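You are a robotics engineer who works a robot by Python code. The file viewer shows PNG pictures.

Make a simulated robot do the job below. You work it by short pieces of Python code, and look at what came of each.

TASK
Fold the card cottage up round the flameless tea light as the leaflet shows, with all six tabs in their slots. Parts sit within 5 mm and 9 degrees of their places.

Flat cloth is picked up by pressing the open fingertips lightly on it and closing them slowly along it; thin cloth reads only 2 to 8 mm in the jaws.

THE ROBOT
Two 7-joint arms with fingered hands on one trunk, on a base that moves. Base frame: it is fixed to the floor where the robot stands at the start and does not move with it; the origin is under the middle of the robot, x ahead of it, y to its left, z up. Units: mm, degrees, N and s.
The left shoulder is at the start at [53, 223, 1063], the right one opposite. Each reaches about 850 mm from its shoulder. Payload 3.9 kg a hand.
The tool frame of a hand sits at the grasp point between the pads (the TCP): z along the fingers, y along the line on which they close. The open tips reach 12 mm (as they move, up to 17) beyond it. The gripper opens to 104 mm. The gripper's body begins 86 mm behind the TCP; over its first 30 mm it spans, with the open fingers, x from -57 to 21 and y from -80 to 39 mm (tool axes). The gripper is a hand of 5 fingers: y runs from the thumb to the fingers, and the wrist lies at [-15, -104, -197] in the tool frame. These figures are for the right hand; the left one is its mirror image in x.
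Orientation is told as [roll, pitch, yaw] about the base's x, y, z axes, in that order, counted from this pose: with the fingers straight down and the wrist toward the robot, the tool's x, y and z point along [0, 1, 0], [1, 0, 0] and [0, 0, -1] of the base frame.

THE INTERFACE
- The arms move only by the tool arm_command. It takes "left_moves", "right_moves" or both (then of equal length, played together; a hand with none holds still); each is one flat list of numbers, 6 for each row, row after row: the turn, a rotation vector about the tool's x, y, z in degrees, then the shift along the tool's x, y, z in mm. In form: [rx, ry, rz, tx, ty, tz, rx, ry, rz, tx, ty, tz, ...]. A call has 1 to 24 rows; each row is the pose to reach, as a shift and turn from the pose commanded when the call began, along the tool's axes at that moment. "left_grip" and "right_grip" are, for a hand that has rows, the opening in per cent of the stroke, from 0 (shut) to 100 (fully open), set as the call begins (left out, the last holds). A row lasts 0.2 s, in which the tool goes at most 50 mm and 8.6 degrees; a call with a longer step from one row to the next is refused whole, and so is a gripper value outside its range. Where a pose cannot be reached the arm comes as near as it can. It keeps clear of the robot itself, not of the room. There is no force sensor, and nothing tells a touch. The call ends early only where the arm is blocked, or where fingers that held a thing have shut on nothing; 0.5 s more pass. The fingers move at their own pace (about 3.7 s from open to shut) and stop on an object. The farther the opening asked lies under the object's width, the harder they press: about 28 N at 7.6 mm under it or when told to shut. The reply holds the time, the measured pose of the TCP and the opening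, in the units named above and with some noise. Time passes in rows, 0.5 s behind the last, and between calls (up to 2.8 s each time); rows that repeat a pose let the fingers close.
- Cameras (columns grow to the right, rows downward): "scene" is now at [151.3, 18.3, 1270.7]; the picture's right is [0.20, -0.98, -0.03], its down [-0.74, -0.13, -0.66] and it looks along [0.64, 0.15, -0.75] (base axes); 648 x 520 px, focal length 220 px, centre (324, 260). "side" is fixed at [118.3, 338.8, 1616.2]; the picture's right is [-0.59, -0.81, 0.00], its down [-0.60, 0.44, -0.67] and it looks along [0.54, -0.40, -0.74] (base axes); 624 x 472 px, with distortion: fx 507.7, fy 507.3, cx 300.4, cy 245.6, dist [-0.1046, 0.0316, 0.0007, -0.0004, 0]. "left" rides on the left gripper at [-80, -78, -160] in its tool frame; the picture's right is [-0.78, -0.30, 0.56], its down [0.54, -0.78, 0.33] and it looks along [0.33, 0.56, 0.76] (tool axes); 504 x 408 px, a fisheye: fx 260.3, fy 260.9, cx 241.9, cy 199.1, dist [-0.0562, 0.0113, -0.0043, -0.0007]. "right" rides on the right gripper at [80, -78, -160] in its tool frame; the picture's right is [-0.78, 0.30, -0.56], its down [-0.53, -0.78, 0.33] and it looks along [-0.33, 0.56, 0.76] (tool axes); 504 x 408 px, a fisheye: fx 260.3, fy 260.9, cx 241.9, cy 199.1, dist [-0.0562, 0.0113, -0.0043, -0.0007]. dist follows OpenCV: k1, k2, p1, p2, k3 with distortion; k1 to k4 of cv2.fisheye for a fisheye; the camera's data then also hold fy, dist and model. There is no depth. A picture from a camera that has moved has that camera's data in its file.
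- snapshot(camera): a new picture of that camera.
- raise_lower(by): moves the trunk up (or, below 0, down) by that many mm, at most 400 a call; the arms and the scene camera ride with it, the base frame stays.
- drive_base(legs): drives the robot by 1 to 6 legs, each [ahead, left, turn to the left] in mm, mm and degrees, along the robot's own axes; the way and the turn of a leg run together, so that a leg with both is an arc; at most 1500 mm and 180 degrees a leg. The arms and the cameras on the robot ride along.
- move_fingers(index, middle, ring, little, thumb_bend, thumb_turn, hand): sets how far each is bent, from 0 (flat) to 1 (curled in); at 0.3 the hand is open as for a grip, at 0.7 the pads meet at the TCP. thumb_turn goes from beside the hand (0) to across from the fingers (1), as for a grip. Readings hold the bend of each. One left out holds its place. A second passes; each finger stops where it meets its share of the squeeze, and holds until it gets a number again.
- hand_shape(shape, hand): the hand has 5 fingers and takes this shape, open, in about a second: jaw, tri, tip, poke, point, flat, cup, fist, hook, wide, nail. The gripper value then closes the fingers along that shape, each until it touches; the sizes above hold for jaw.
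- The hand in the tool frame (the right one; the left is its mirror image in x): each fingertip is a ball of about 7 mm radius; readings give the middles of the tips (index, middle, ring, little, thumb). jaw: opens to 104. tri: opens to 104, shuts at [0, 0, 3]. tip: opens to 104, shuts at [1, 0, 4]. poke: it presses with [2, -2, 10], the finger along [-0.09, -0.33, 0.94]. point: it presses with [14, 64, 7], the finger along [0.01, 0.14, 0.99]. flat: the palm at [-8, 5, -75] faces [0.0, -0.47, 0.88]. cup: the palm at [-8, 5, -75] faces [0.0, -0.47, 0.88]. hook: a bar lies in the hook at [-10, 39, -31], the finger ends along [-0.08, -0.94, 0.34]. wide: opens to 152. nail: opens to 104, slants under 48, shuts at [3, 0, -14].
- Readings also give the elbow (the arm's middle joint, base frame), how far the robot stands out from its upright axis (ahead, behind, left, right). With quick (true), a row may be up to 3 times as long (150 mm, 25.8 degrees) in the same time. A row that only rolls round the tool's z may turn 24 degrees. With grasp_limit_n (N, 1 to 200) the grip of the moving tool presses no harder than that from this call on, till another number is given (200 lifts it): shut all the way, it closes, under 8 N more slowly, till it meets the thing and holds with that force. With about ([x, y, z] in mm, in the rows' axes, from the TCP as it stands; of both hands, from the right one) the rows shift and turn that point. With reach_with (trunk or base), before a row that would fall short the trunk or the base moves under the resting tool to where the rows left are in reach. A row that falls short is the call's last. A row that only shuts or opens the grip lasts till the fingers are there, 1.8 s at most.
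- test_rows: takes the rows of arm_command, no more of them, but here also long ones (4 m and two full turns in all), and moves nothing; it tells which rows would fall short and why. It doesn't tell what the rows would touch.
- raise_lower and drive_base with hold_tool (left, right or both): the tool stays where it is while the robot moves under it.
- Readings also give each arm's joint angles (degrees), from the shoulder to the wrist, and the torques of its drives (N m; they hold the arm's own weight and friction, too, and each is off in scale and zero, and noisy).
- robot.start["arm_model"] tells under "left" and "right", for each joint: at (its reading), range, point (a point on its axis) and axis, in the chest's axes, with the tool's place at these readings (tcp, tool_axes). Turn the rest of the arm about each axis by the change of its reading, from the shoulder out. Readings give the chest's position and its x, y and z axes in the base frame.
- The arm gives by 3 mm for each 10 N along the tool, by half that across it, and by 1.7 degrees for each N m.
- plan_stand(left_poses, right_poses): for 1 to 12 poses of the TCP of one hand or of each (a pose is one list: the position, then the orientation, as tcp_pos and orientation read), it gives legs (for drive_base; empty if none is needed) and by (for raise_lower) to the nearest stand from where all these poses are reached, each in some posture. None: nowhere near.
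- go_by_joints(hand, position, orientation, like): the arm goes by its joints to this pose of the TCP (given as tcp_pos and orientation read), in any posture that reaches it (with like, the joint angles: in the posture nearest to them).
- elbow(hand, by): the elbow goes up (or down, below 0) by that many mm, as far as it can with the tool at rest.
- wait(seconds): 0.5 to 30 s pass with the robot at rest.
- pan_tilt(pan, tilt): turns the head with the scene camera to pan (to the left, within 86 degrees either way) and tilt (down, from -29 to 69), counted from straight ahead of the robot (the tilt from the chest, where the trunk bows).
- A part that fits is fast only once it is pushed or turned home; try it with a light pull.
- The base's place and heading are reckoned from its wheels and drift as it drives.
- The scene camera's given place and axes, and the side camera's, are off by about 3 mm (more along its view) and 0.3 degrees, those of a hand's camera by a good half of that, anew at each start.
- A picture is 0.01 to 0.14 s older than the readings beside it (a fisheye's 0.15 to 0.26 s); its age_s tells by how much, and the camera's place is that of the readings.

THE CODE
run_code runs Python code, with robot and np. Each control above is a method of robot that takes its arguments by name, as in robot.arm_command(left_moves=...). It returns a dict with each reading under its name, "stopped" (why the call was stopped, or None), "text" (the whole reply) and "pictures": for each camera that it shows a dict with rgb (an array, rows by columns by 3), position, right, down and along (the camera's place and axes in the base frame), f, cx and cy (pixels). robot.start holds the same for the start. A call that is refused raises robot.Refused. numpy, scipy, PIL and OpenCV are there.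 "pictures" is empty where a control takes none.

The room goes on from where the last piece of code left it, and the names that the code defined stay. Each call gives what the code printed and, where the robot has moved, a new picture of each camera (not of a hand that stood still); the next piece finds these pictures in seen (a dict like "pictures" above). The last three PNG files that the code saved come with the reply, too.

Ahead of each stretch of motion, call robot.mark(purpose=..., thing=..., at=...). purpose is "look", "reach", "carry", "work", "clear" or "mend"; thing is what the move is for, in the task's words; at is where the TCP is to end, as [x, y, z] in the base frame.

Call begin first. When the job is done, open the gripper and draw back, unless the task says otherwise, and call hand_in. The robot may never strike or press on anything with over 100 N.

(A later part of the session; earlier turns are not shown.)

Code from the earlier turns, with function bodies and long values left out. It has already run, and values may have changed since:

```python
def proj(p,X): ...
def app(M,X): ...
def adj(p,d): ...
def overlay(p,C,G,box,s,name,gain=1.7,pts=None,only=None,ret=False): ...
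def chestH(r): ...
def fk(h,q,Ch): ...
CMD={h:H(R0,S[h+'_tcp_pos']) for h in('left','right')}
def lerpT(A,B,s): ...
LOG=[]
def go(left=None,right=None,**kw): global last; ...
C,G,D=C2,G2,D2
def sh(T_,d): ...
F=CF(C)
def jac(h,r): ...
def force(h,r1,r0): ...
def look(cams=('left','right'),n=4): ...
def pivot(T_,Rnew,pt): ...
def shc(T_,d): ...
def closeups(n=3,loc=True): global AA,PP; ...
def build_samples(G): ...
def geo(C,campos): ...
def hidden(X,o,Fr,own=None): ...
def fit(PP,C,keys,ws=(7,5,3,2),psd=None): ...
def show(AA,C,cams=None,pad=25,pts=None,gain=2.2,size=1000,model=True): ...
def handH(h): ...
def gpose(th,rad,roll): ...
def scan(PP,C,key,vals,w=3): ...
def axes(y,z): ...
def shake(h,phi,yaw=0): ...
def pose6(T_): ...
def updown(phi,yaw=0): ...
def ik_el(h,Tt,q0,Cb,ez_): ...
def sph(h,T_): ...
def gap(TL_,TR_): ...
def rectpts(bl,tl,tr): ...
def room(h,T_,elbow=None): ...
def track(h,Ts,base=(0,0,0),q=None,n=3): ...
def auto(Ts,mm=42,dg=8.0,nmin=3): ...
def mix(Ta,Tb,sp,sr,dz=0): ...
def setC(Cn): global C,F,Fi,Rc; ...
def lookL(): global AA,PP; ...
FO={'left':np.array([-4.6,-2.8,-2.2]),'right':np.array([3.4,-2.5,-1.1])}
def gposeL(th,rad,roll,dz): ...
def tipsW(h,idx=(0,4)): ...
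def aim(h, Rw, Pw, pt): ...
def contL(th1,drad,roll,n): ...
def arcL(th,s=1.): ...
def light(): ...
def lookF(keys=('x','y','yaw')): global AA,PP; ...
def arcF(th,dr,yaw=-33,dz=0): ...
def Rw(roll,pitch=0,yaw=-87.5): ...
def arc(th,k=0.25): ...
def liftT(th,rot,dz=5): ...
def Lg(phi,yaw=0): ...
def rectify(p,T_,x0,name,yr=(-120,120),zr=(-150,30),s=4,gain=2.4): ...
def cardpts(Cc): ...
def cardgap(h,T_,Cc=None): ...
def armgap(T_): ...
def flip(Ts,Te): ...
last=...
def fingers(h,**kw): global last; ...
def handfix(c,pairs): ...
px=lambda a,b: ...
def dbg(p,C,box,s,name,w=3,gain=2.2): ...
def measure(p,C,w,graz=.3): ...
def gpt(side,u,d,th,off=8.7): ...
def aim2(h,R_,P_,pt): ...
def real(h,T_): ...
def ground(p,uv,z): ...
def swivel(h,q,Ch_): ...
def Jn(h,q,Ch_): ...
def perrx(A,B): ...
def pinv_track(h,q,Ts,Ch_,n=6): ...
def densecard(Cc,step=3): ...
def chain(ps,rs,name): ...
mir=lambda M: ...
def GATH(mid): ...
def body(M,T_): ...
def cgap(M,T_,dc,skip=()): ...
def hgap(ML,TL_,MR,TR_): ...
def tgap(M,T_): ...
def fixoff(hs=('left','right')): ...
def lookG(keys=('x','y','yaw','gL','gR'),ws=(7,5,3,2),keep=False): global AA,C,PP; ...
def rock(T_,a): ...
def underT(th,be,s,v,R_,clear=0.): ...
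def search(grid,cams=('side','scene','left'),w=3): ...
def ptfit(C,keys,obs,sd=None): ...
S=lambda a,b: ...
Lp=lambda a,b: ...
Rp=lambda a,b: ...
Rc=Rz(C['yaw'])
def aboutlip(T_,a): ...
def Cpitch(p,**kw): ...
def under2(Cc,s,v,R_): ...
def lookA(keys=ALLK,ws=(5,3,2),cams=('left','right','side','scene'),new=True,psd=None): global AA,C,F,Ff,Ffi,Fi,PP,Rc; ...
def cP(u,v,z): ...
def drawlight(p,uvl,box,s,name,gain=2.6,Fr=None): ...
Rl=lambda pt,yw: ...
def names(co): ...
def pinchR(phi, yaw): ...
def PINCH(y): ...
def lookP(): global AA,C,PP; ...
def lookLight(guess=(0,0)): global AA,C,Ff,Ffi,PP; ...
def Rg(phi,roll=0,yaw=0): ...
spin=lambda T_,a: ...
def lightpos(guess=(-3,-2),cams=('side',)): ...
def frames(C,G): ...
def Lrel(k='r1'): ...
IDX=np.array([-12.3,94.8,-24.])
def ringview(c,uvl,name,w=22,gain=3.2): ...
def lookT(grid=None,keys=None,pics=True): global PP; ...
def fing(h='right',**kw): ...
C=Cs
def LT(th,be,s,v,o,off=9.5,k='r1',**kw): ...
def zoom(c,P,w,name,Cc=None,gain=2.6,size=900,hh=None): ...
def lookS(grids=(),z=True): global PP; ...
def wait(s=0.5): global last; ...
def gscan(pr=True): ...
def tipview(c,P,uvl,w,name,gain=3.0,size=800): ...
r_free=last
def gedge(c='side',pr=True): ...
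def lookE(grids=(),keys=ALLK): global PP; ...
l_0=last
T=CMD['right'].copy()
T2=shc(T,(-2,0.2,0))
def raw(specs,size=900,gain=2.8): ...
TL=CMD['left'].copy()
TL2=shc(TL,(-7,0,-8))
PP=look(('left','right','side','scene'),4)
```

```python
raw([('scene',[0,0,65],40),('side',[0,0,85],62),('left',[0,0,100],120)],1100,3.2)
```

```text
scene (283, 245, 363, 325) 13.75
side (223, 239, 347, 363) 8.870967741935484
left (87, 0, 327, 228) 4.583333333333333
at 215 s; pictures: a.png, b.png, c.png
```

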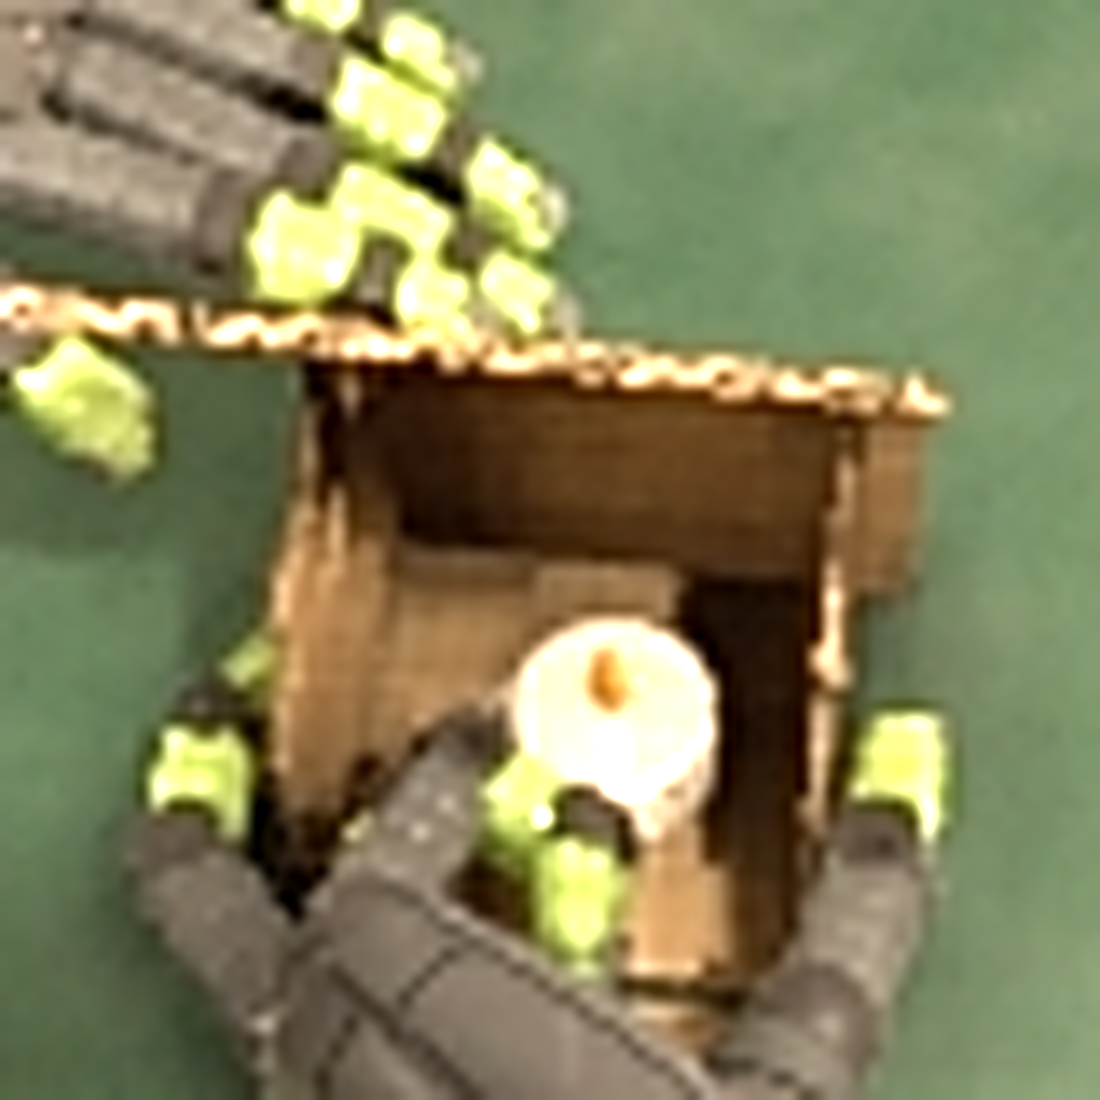

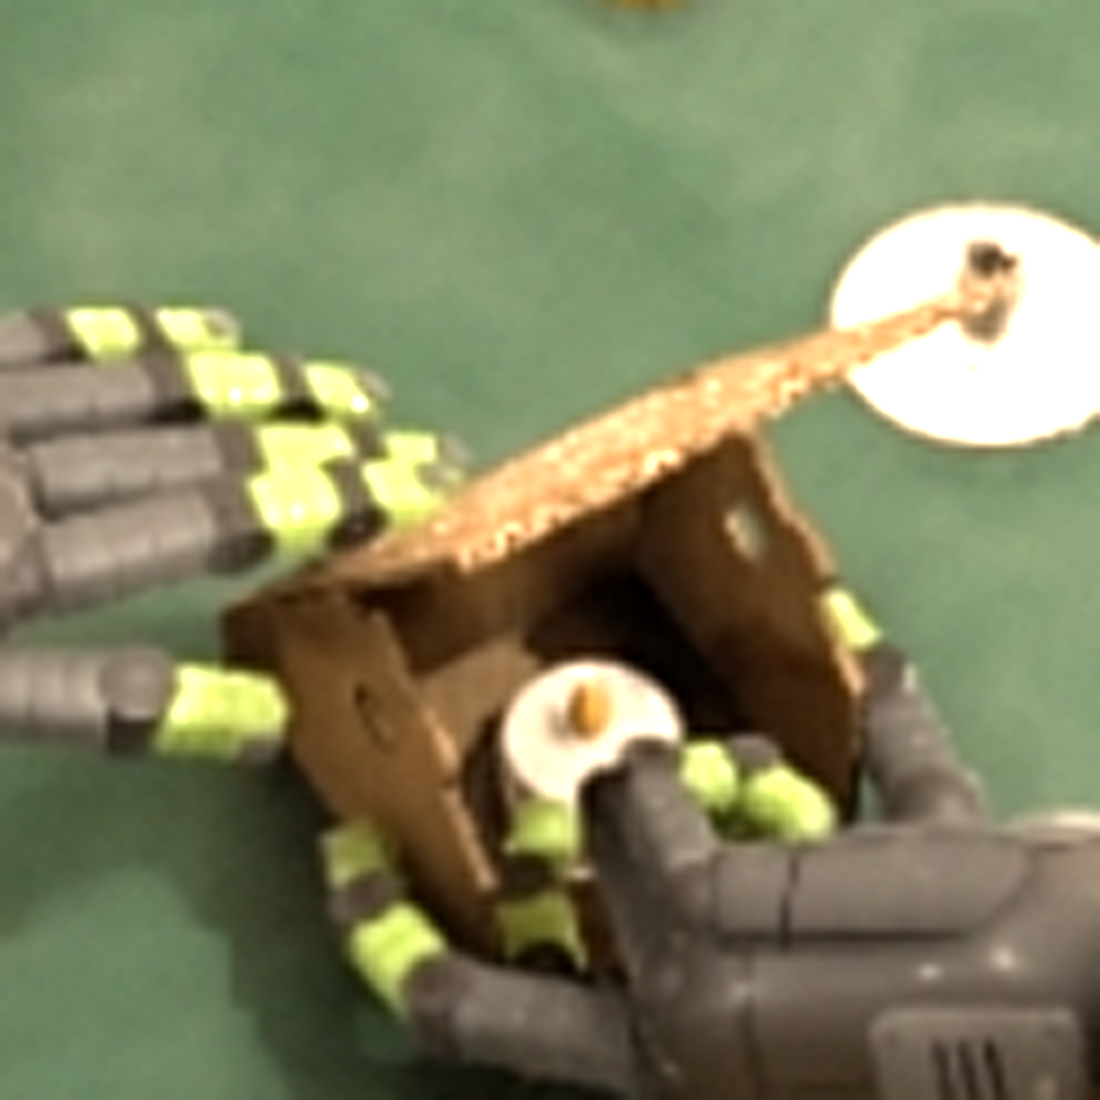

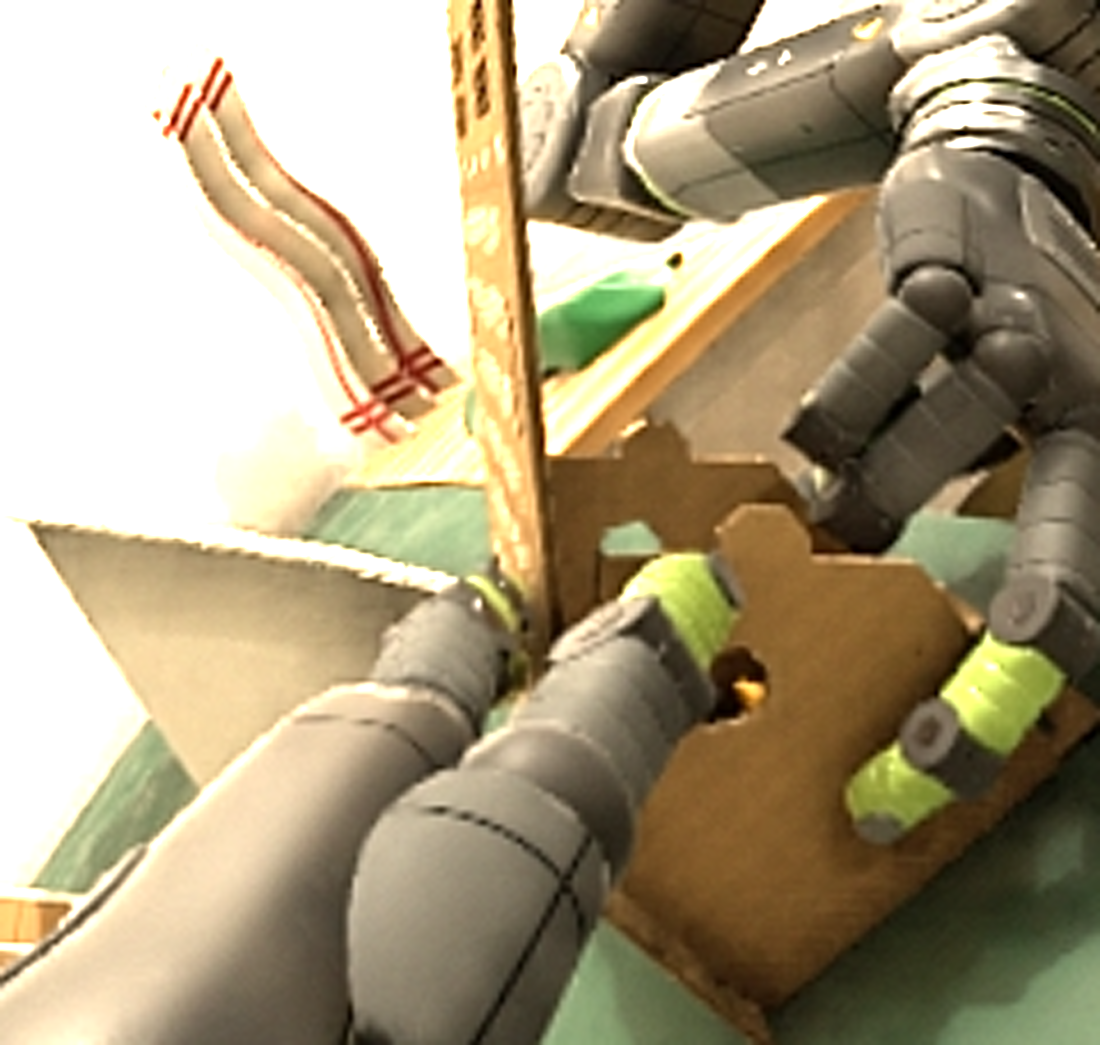

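```python
def O(c,b,s): return lambda k,X,x,y:(c,k,np.array(X,float),np.array([b[0]+(x+.5)/s-.5,b[1]+(y+.5)/s-.5]))
sd_=O('side',(223,239),8.871); sc_=O('scene',(283,245),13.75); lf_=O('left',(87,0),4.583)
obs=[sd_('gL',(101.6,0,0),382,612),sd_('gL',(59,42.6,0),487,890),sd_('gR',(101.6,0,0),752,432),sd_('gR',(59,-42.6,0),862,690),sd_('back',(60,57.6,0),222,612),sd_('front',(58.6,-57.6,0),962,305),sd_('front',(58.6,57.6,0),462,565),
sc_('back',(0,-57.6,0),915,595),sc_('floor',(42.8,43,1.2),400,545),sc_('front',(58.6,-57.6,0),950,402),
lf_('gL',(101.6,0,-1.2),602,557),lf_('gL',(59,42.6,-1.2),915,562),lf_('gR',(59,-42.6,1.2),778,465),lf_('back',(60,57.6,0),607,898),lf_('back',(0,57.6,0),770,1040)]
C.update(z=785.6,pitch=0,roll=0,gL=89.5,gR=89.5,r2=.5,front=0,back=90,r1=37)
C=ptfit(C,['x','y','yaw','back','r1','gL','gR'],obs)
measure.__defaults__=(.12,)
lookA(('x','y','yaw','back','r1','gL','gR'),new=False,ws=(3,2),psd={'back':1,'gL':1,'gR':1}); gedge(); print(lightpos()); Lrel()
```

```text
{'x': np.float64(566.8), 'y': np.float64(45.3), 'yaw': np.float64(-4.2), 'back': np.float64(92.2), 'r1': np.float64(33.9), 'gL': np.float64(90.8), 'gR': np.float64(89.1)} [-2.1  0.4 -1.1  0.2 -0.8 -0.7 -1.1  0.5 -1.   1.3  5.2 -1.9 -1.9  0.3 -1.4  0.5 -1.4  0.1 -2.5 -0.2 -1.9 -2.5  0.3 -1.6 -2.3 -2.1 -3.6 -3.2  0.8  2.1]
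{'x': (567.1, 0.6), 'y': (44.2, 0.5), 'yaw': (-4.6, 0.2), 'back': (92.5, 1.0), 'r1': (34.8, 1.5), 'gL': (90.9, 0.4), 'gR': (90.6, 0.3)} {'left': 73, 'right': 28, 'side': 43, 'scene': 33} rms 0.4
left [ 1.3 -4.2  9.3 -1.4  0.6  0.3] idx/mid/thumb in floor [[21.7, 22.5, 100.5], [32.7, 12.5, 88.0], [-6.4, 75.7, 99.8]]
right [-1.5  2.4  6.8  0.1 -0.1 -0.4] idx/mid/thumb in floor [[-16.6, 13.5, 16.2], [-9.5, 54.1, 29.9], [-13.5, -58.8, 31.3]]
gL 101.9 [ 91.4  93.3 101.5  91.8 102.   92.1]
gR 89.0 [ 88.8  88.7  89.2  98.4 102.9  96.4]
[ 1.26 -7.5 ]
L tips in r1 [[44.2, 22.5, -8.9], [27.5, 12.5, -10.1], [14.8, 18.2, -29.0], [60.7, 75.7, 13.8]]
at 215 s; pictures: a.png, b.png, c.png
```

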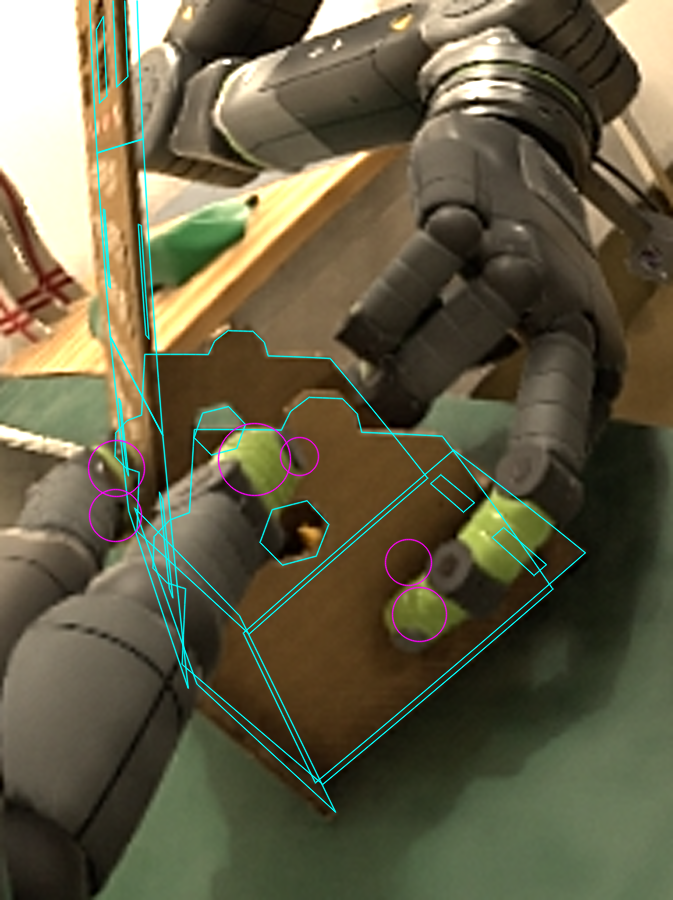

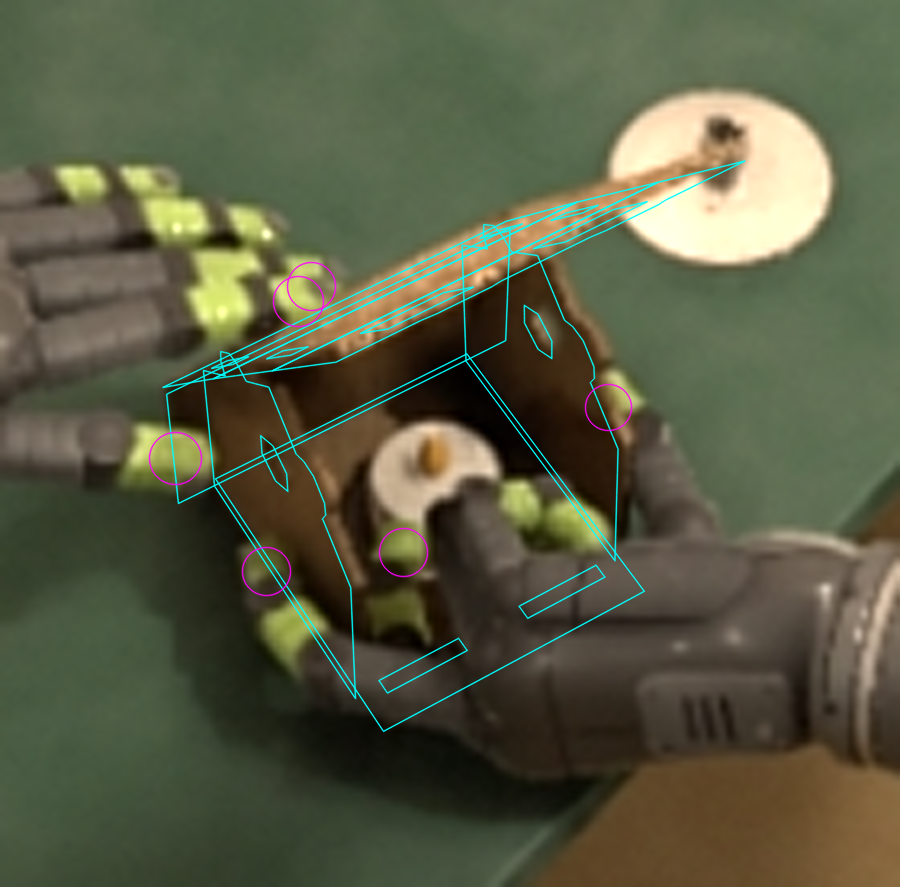

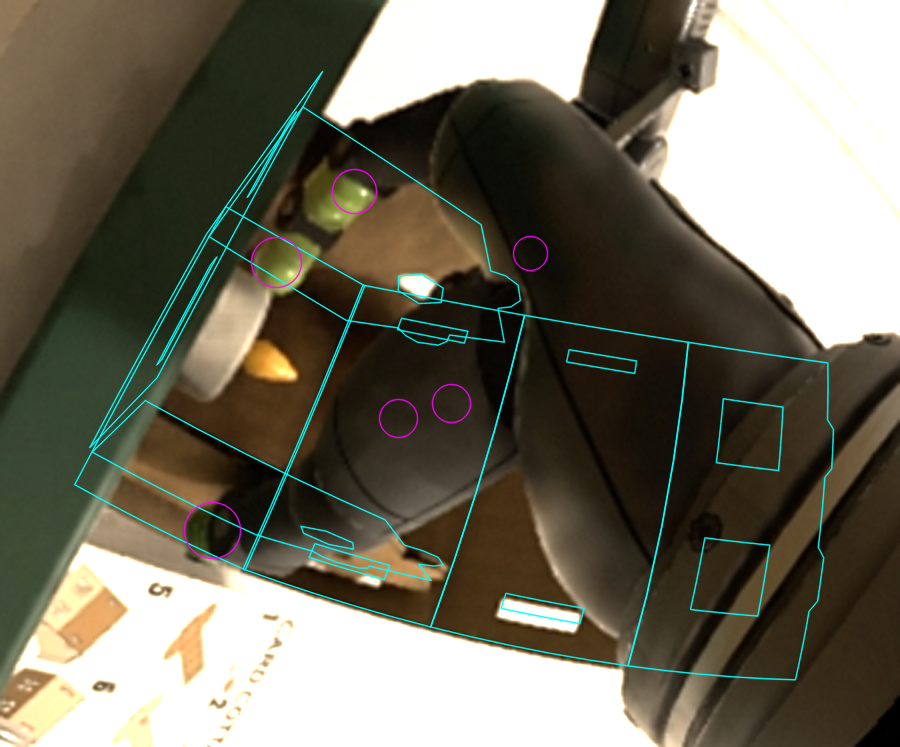

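```python
def forceP(h,r1,r0,pt):
    Ch_=chestH(r1); q=np.array(r1[h+'_joint angles'],float); p0=app(fk(h,q,Ch_)[0],pt)
    J=np.array([(app(fk(h,q+np.eye(7)[i]*.01,Ch_)[0],pt)-p0)/np.radians(.01)/1000 for i in range(7)])
    w=1/np.array([.9,.6,.35,.3,.07,.07,.04]); dt=np.array(r1[h+'_joint torques'])-np.array(r0[h+'_joint torques'])
    A=-J*w[:,None]; return (Rc.T@np.linalg.lstsq(A,dt*w,rcond=None)[0]).round(1),np.sqrt(np.diag(np.linalg.inv(A.T@A))).round(1)
for r,c in LOG[-9:]: print(r['time'],r['left_joint torques'],forceP('left',r,l_0,IDX),r['left_fingertips'][0])
```

```text
206.7 [17.13, 4.37, 4.47, 4.11, 1.12, 0.15, -0.08] (array([ 0. , -0.5, -0.3]), array([0.4, 0.8, 0.4])) [-12.3, 96.2, -23.9]
207.7 [17.31, 4.11, 4.45, 3.83, 1.11, 0.09, -0.13] (array([ 0.2, -0.9, -0.3]), array([0.4, 0.8, 0.4])) [-12.3, 96.2, -23.9]
208.7 [16.84, 4.34, 4.57, 4.07, 1.11, 0.17, -0.08] (array([-0.1, -0.6, -0.4]), array([0.4, 0.8, 0.4])) [-12.3, 96.2, -23.9]
209.3 [16.86, 4.55, 4.53, 4.12, 1.11, 0.13, -0.11] (array([ 0.1, -0.8, -0.3]), array([0.4, 0.8, 0.4])) [-12.3, 96.2, -23.9]
209.8 [16.41, 4.05, 4.42, 4.15, 1.07, 0.18, -0.07] (array([0., 0., 0.]), array([0.4, 0.8, 0.4])) [-12.3, 96.2, -23.9]
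211.7 [14.38, 5.01, 3.67, 3.97, 0.92, -0.28, -0.21] (array([ 1.3, -1. ,  1.2]), array([0.4, 0.8, 0.4])) [-9.4, 99.3, -27.8]
213.0 [13.48, 4.61, 3.75, 4.14, 0.75, -0.24, -0.21] (array([ 1.1, -0.5,  2. ]), array([0.4, 0.8, 0.4])) [-8.3, 98.2, -29.7]
214.1 [13.68, 4.94, 3.58, 4.01, 0.91, -0.19, -0.21] (array([ 1.2, -0.4,  1.4]), array([0.4, 0.8, 0.4])) [-5.9, 100.0, -28.8]
215.2 [12.27, 4.61, 2.69, 4.67, 0.54, -0.44, -0.28] (array([2.2, 1.2, 3.9]), array([0.4, 0.8, 0.4])) [-2.9, 101.7, -34.1]
at 215 s; pictures: none, as the robot has not moved
```

```python
T=CMD['right'].copy(); T2=sh(T,(0,0,-17)); TL=CMD['left'].copy(); TL2=shc(TL,(-7.5,0,-7))
robot.mark(purpose='work',thing='roof of the card cottage onto the rear tabs',at=[float(x) for x in TL2[:3,3]])
go(right=[lerpT(T,T2,x) for x in(.35,.65,.85,1,1,1,1)],left=[lerpT(TL,TL2,x) for x in(0,0,.1,.35,.65,.9,1)])
RI=np.array([7.7,20,.6]); print(forceP('left',last,l_0,IDX),forceP('right',last,r_free,RI))
PP=look(('left','right','side','scene'),4)
raw([('left',[0,0,65],90),('side',[0,0,85],62),('right',[0,0,70],80)],800)
```

```text
t 216.9 stopped None
left tcp [612.1, 147.3, 813.0] [-0.5, -16.9, -103.9] err [ 1.66 -2.16  6.04 -1.72  0.94  1.21] open 49.9
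   q [47.3, 43.1, -26.4, 91.3, 104.9, -90.8, -65.6] tau [10.55, 4.71, 1.2, 5.62, 0.72, -1.34, -0.42]
   bend [0.0, 0.0, 0.01, 0.0, 0.32, 0.01] tips [[1.3, 104.8, -37.3], [15.2, 108.4, -22.7], [31.1, 96.7, -24.0], [54.8, 75.2, -36.8], [-40.1, 56.1, -46.7]]
right tcp [556.7, 37.9, 796.7] [-78.7, 3.8, 85.3] err [ 2.24 -1.83  6.55  0.77 -0.38 -0.29] open 59.5
   q [68.1, 19.7, -107.5, 123.0, -29.3, -69.7, 5.5] tau [4.59, -1.04, 1.47, 0.99, 0.72, 0.87, 0.43]
   bend [0.63, 0.31, 1.0, 1.0, 0.37, 1.0] tips [[6.7, 19.8, 0.0], [-11.3, 56.9, 3.4], [-24.8, -9.4, -62.1], [-35.8, -9.6, -66.7], [-2.2, -54.2, 1.4]]
(array([5.9, 2.2, 5.4]), array([0.3, 0.8, 0.4])) (array([-0.5, -3.6,  9.5]), array([0.9, 0.6, 0.4]))
left (135, 41, 315, 221) 4.444444444444445
side (223, 240, 347, 364) 6.451612903225806
right (207, 193, 367, 353) 5.0
at 217 s; pictures: scene, right, left, side, a.png, b.png, c.png
```

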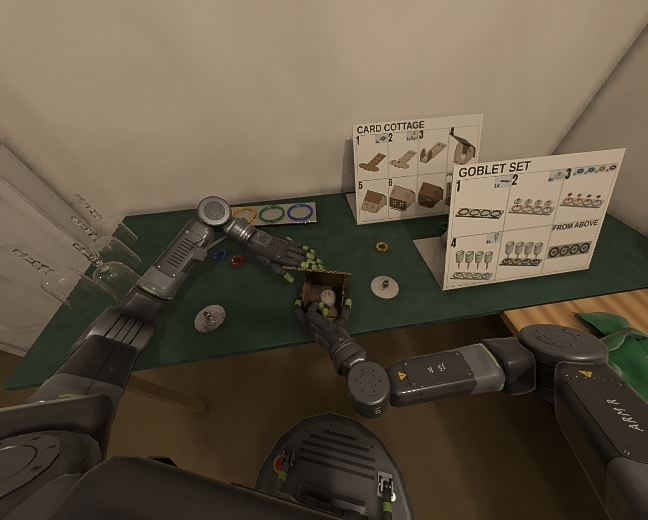

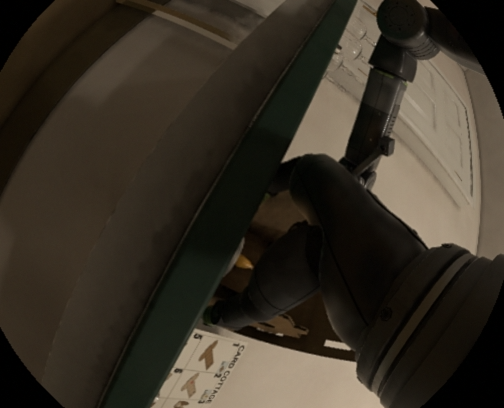

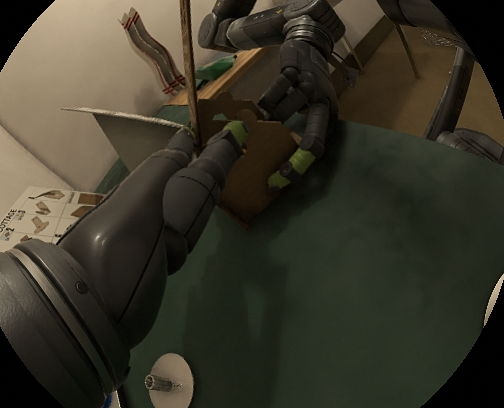

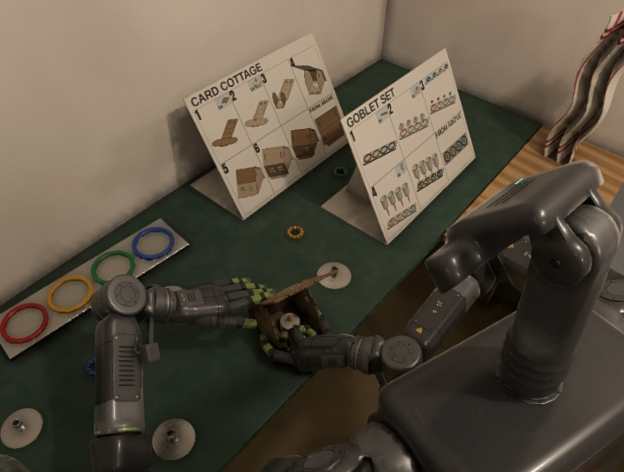

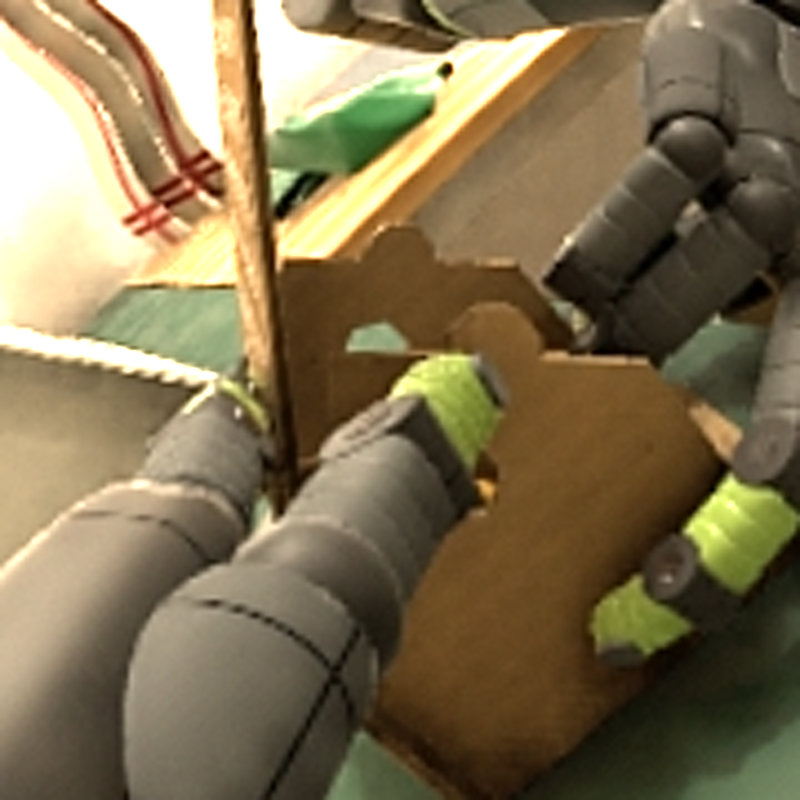

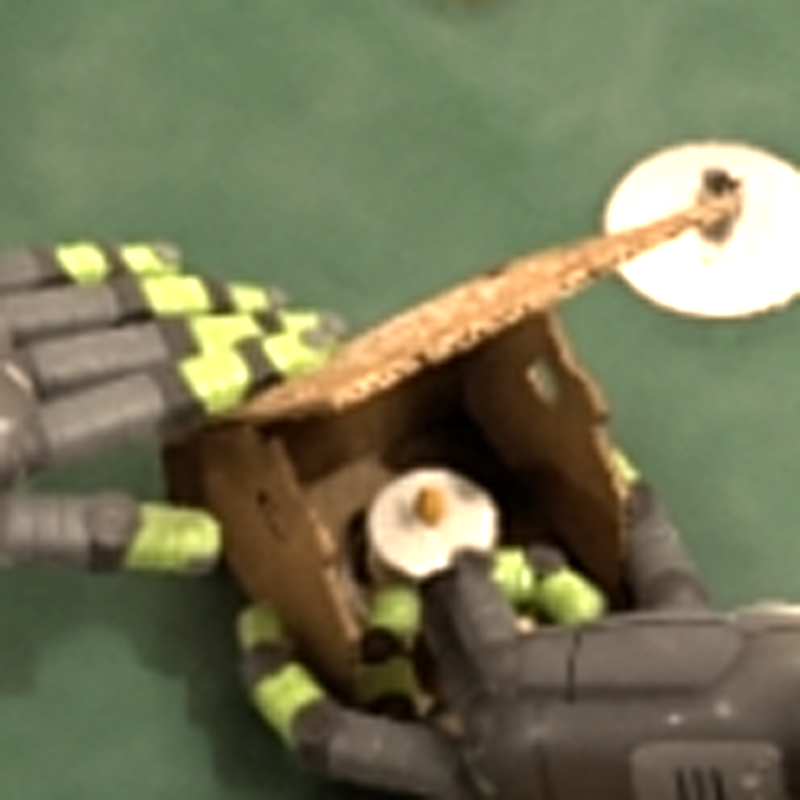

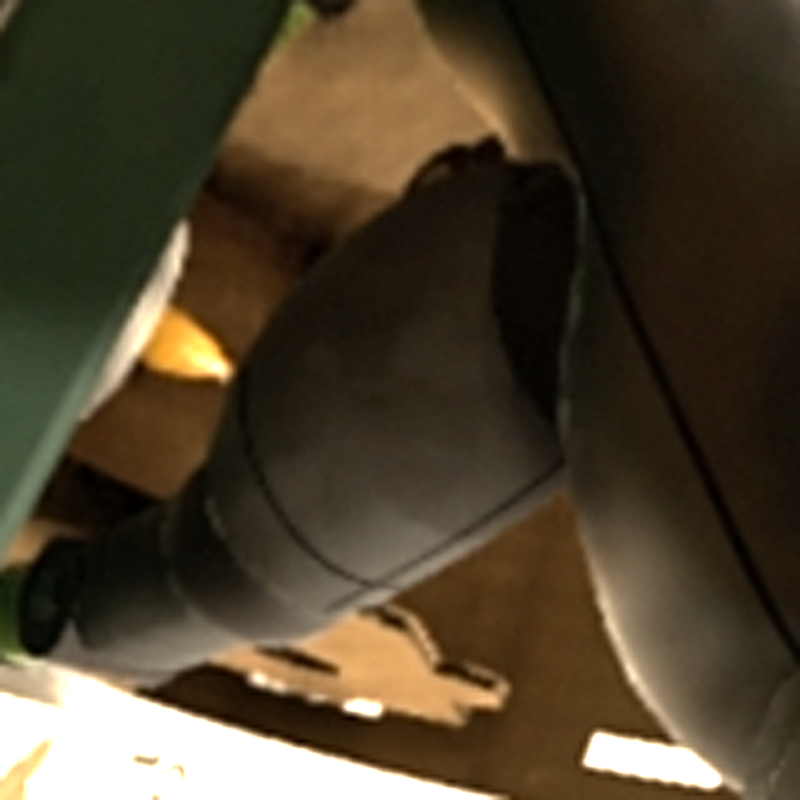

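```python
C.update(back=90.3,r1=36.5,gL=89.5,gR=89.5,x=569,y=43.5,yaw=-4.8,z=785.6)
lookA(('x','y','yaw','r1'),new=False,ws=(4,3,2)); print(lightpos()); Lrel()
Fr=np.linalg.inv(frames(C,G)['r1']); Hh=handH('left')
for nm,m,i in(('idx',(-5,25,-75),0),('mid',(12,28,-74),1)):
    a=app(Fr,app(Hh,np.array(m)+FO['left'])); b=app(Fr,tipsW('left',(i,))[0]); print(nm,a.round(1),b.round(1),(b+(a-b)*(44-b[1])/(a[1]-b[1])).round(1))
zoom('left',[20,44,90],35,'a.png',size=800,gain=3.5); zoom('side',[20,30,90],28,'b.png',size=800); zoom('right',[20,-44,85],35,'c.png',size=800,gain=3)
```

```text
{'x': (568.8, 0.7), 'y': (45.0, 0.4), 'yaw': (-4.0, 0.2), 'r1': (39.4, 0.5)} {'left': 51, 'right': 52, 'side': 33, 'scene': 23} rms 0.35
left [ 5.  -2.3 10.4 -1.8  0.7  1.2] idx/mid/thumb in floor [[21.3, 20.9, 99.2], [33.6, 10.9, 86.2], [-10.9, 76.6, 94.2]]
right [-0.3  4.5 10.5  0.9 -0.4 -0.2] idx/mid/thumb in floor [[-17.5, 14.9, 4.3], [-10.2, 52.9, 18.9], [-15.2, -58.5, 17.5]]
[ 0.52 -9.91]
L tips in r1 [[44.4, 20.9, -7.9], [26.6, 10.9, -9.0], [13.6, 19.5, -21.2], [61.2, 76.6, 20.1]]
idx [ 48.6 107.9 -23.1] [44.4 20.9 -7.9] [ 45.5  44.  -11.9]
mid [ 38.1 101.9 -35.4] [26.6 10.9 -9. ] [ 30.8  44.  -18.6]
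at 217 s; pictures: a.png, b.png, c.png
```

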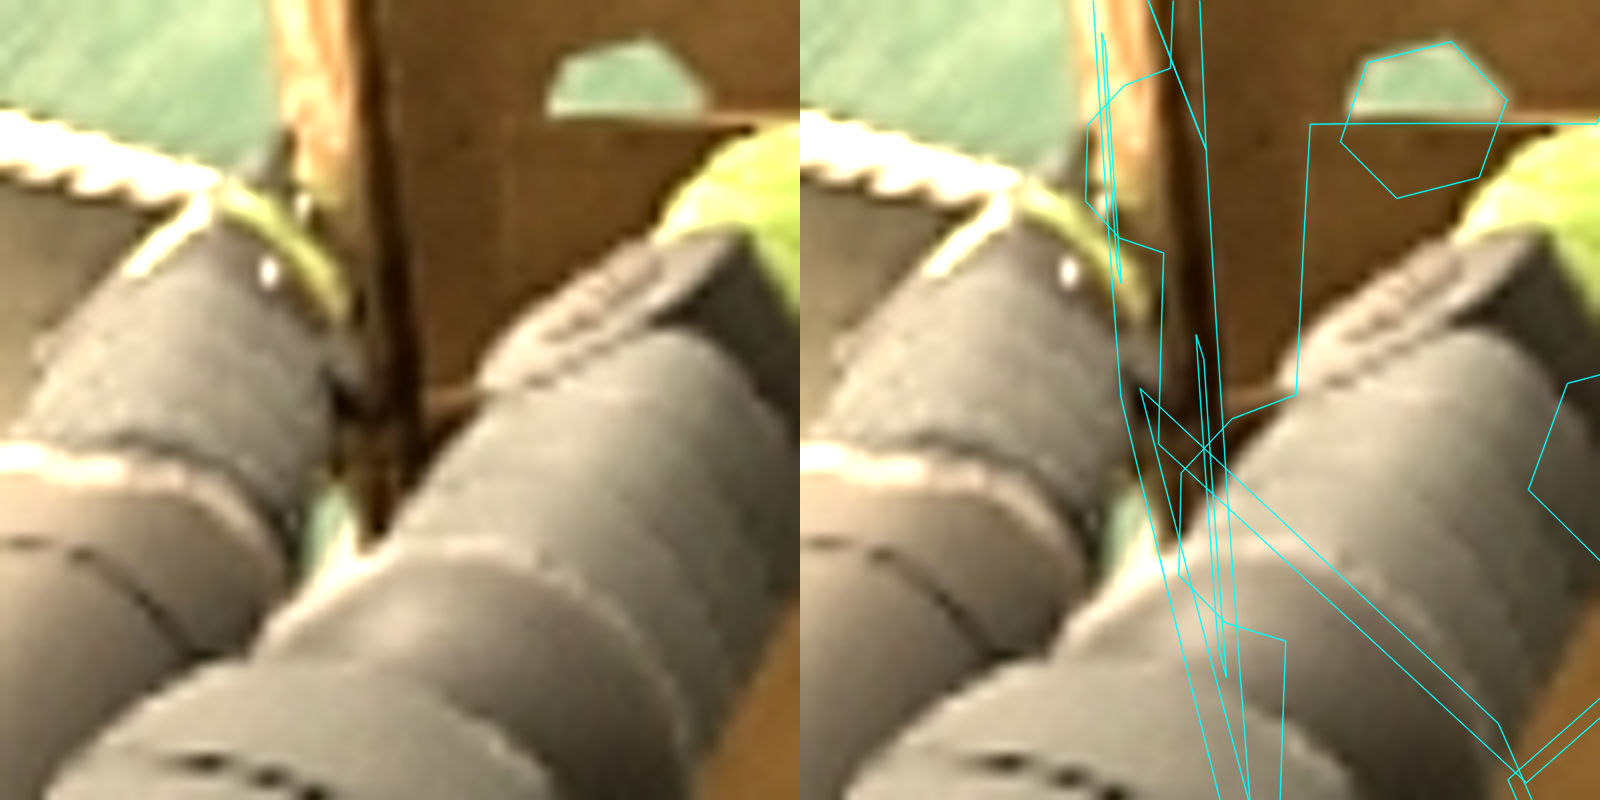

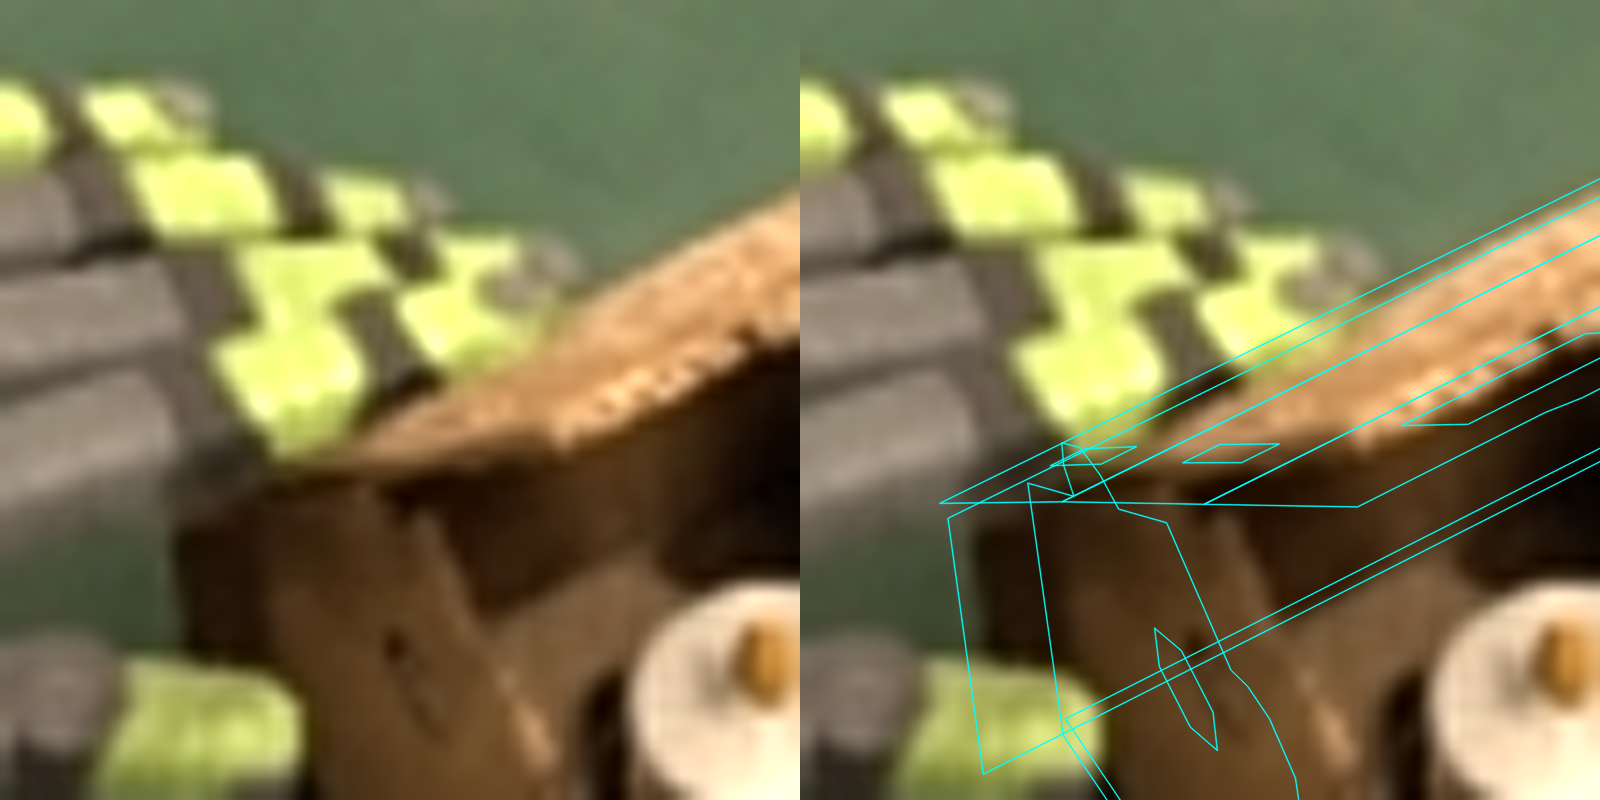

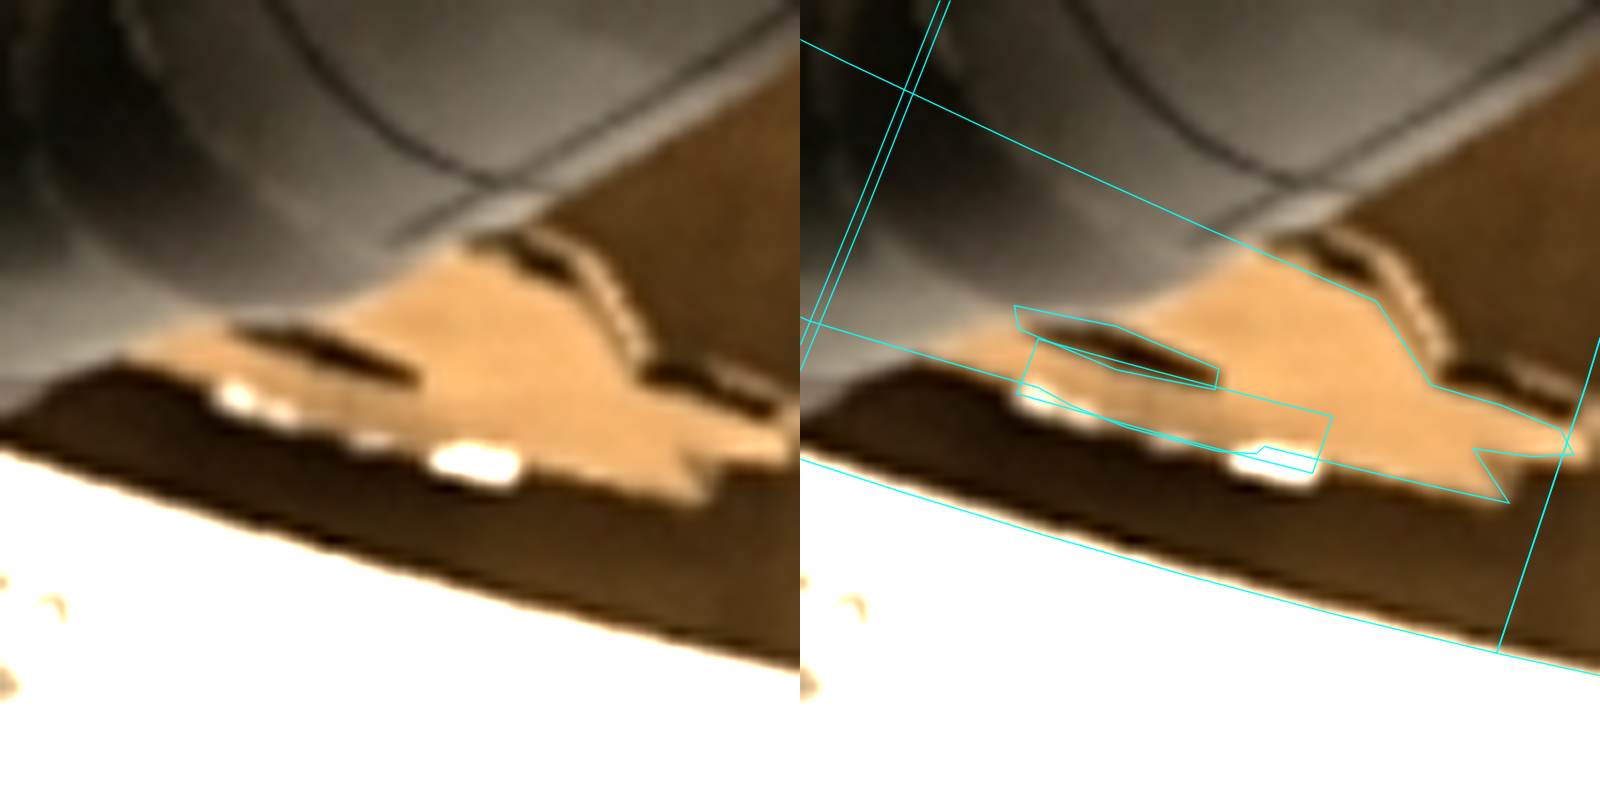

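```python
T=CMD['right'].copy(); T2=sh(T,(0,0,-3)); TL=CMD['left'].copy(); TL2=shc(TL,(-10,0,-7))
go(right=[lerpT(T,T2,x) for x in(.7,1,1)],left=[lerpT(TL,TL2,x) for x in(.35,.75,1)])
print(forceP('left',last,l_0,IDX),forceP('right',last,r_free,RI))
PP=look(('left','right','side','scene'),4)
raw([('left',[0,0,65],90),('side',[0,0,85],62),('right',[0,0,70],80)],800)
```

```text
t 218.0 stopped None
left tcp [602.7, 149.5, 807.1] [-0.5, -17.2, -103.1] err [ 2.23 -0.66  7.14 -2.02  1.    2.01] open 51.5
   q [44.8, 44.1, -25.6, 93.4, 105.1, -89.3, -65.3] tau [8.52, 4.61, -0.08, 6.17, 0.76, -2.19, -0.62]
   bend [0.0, 0.0, 0.01, 0.0, 0.32, 0.01] tips [[5.2, 105.0, -41.1], [19.3, 109.4, -26.2], [31.1, 96.7, -24.0], [54.8, 75.2, -36.8], [-40.1, 56.1, -46.7]]
right tcp [556.1, 39.0, 796.0] [-78.9, 3.4, 85.3] err [ 1.64 -0.73  8.85  1.15 -0.61 -0.28] open 59.0
   q [67.8, 19.6, -107.5, 122.8, -30.0, -69.6, 5.8] tau [2.67, -0.64, 0.09, 0.18, 1.56, 1.1, 0.53]
   bend [0.64, 0.31, 1.0, 1.0, 0.37, 1.0] tips [[6.9, 18.7, 0.5], [-11.3, 56.9, 3.4], [-24.8, -9.4, -62.1], [-35.8, -9.6, -66.7], [-2.2, -54.2, 1.4]]
(array([9.3, 2.4, 7. ]), array([0.3, 0.8, 0.4])) (array([-0.9, -4.8, 13.7]), array([0.9, 0.6, 0.4]))
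left (125, 44, 305, 224) 4.444444444444445
side (222, 240, 346, 364) 6.451612903225806
right (207, 193, 367, 353) 5.0
at 218 s; pictures: scene, left, side, a.png, b.png, c.png
```

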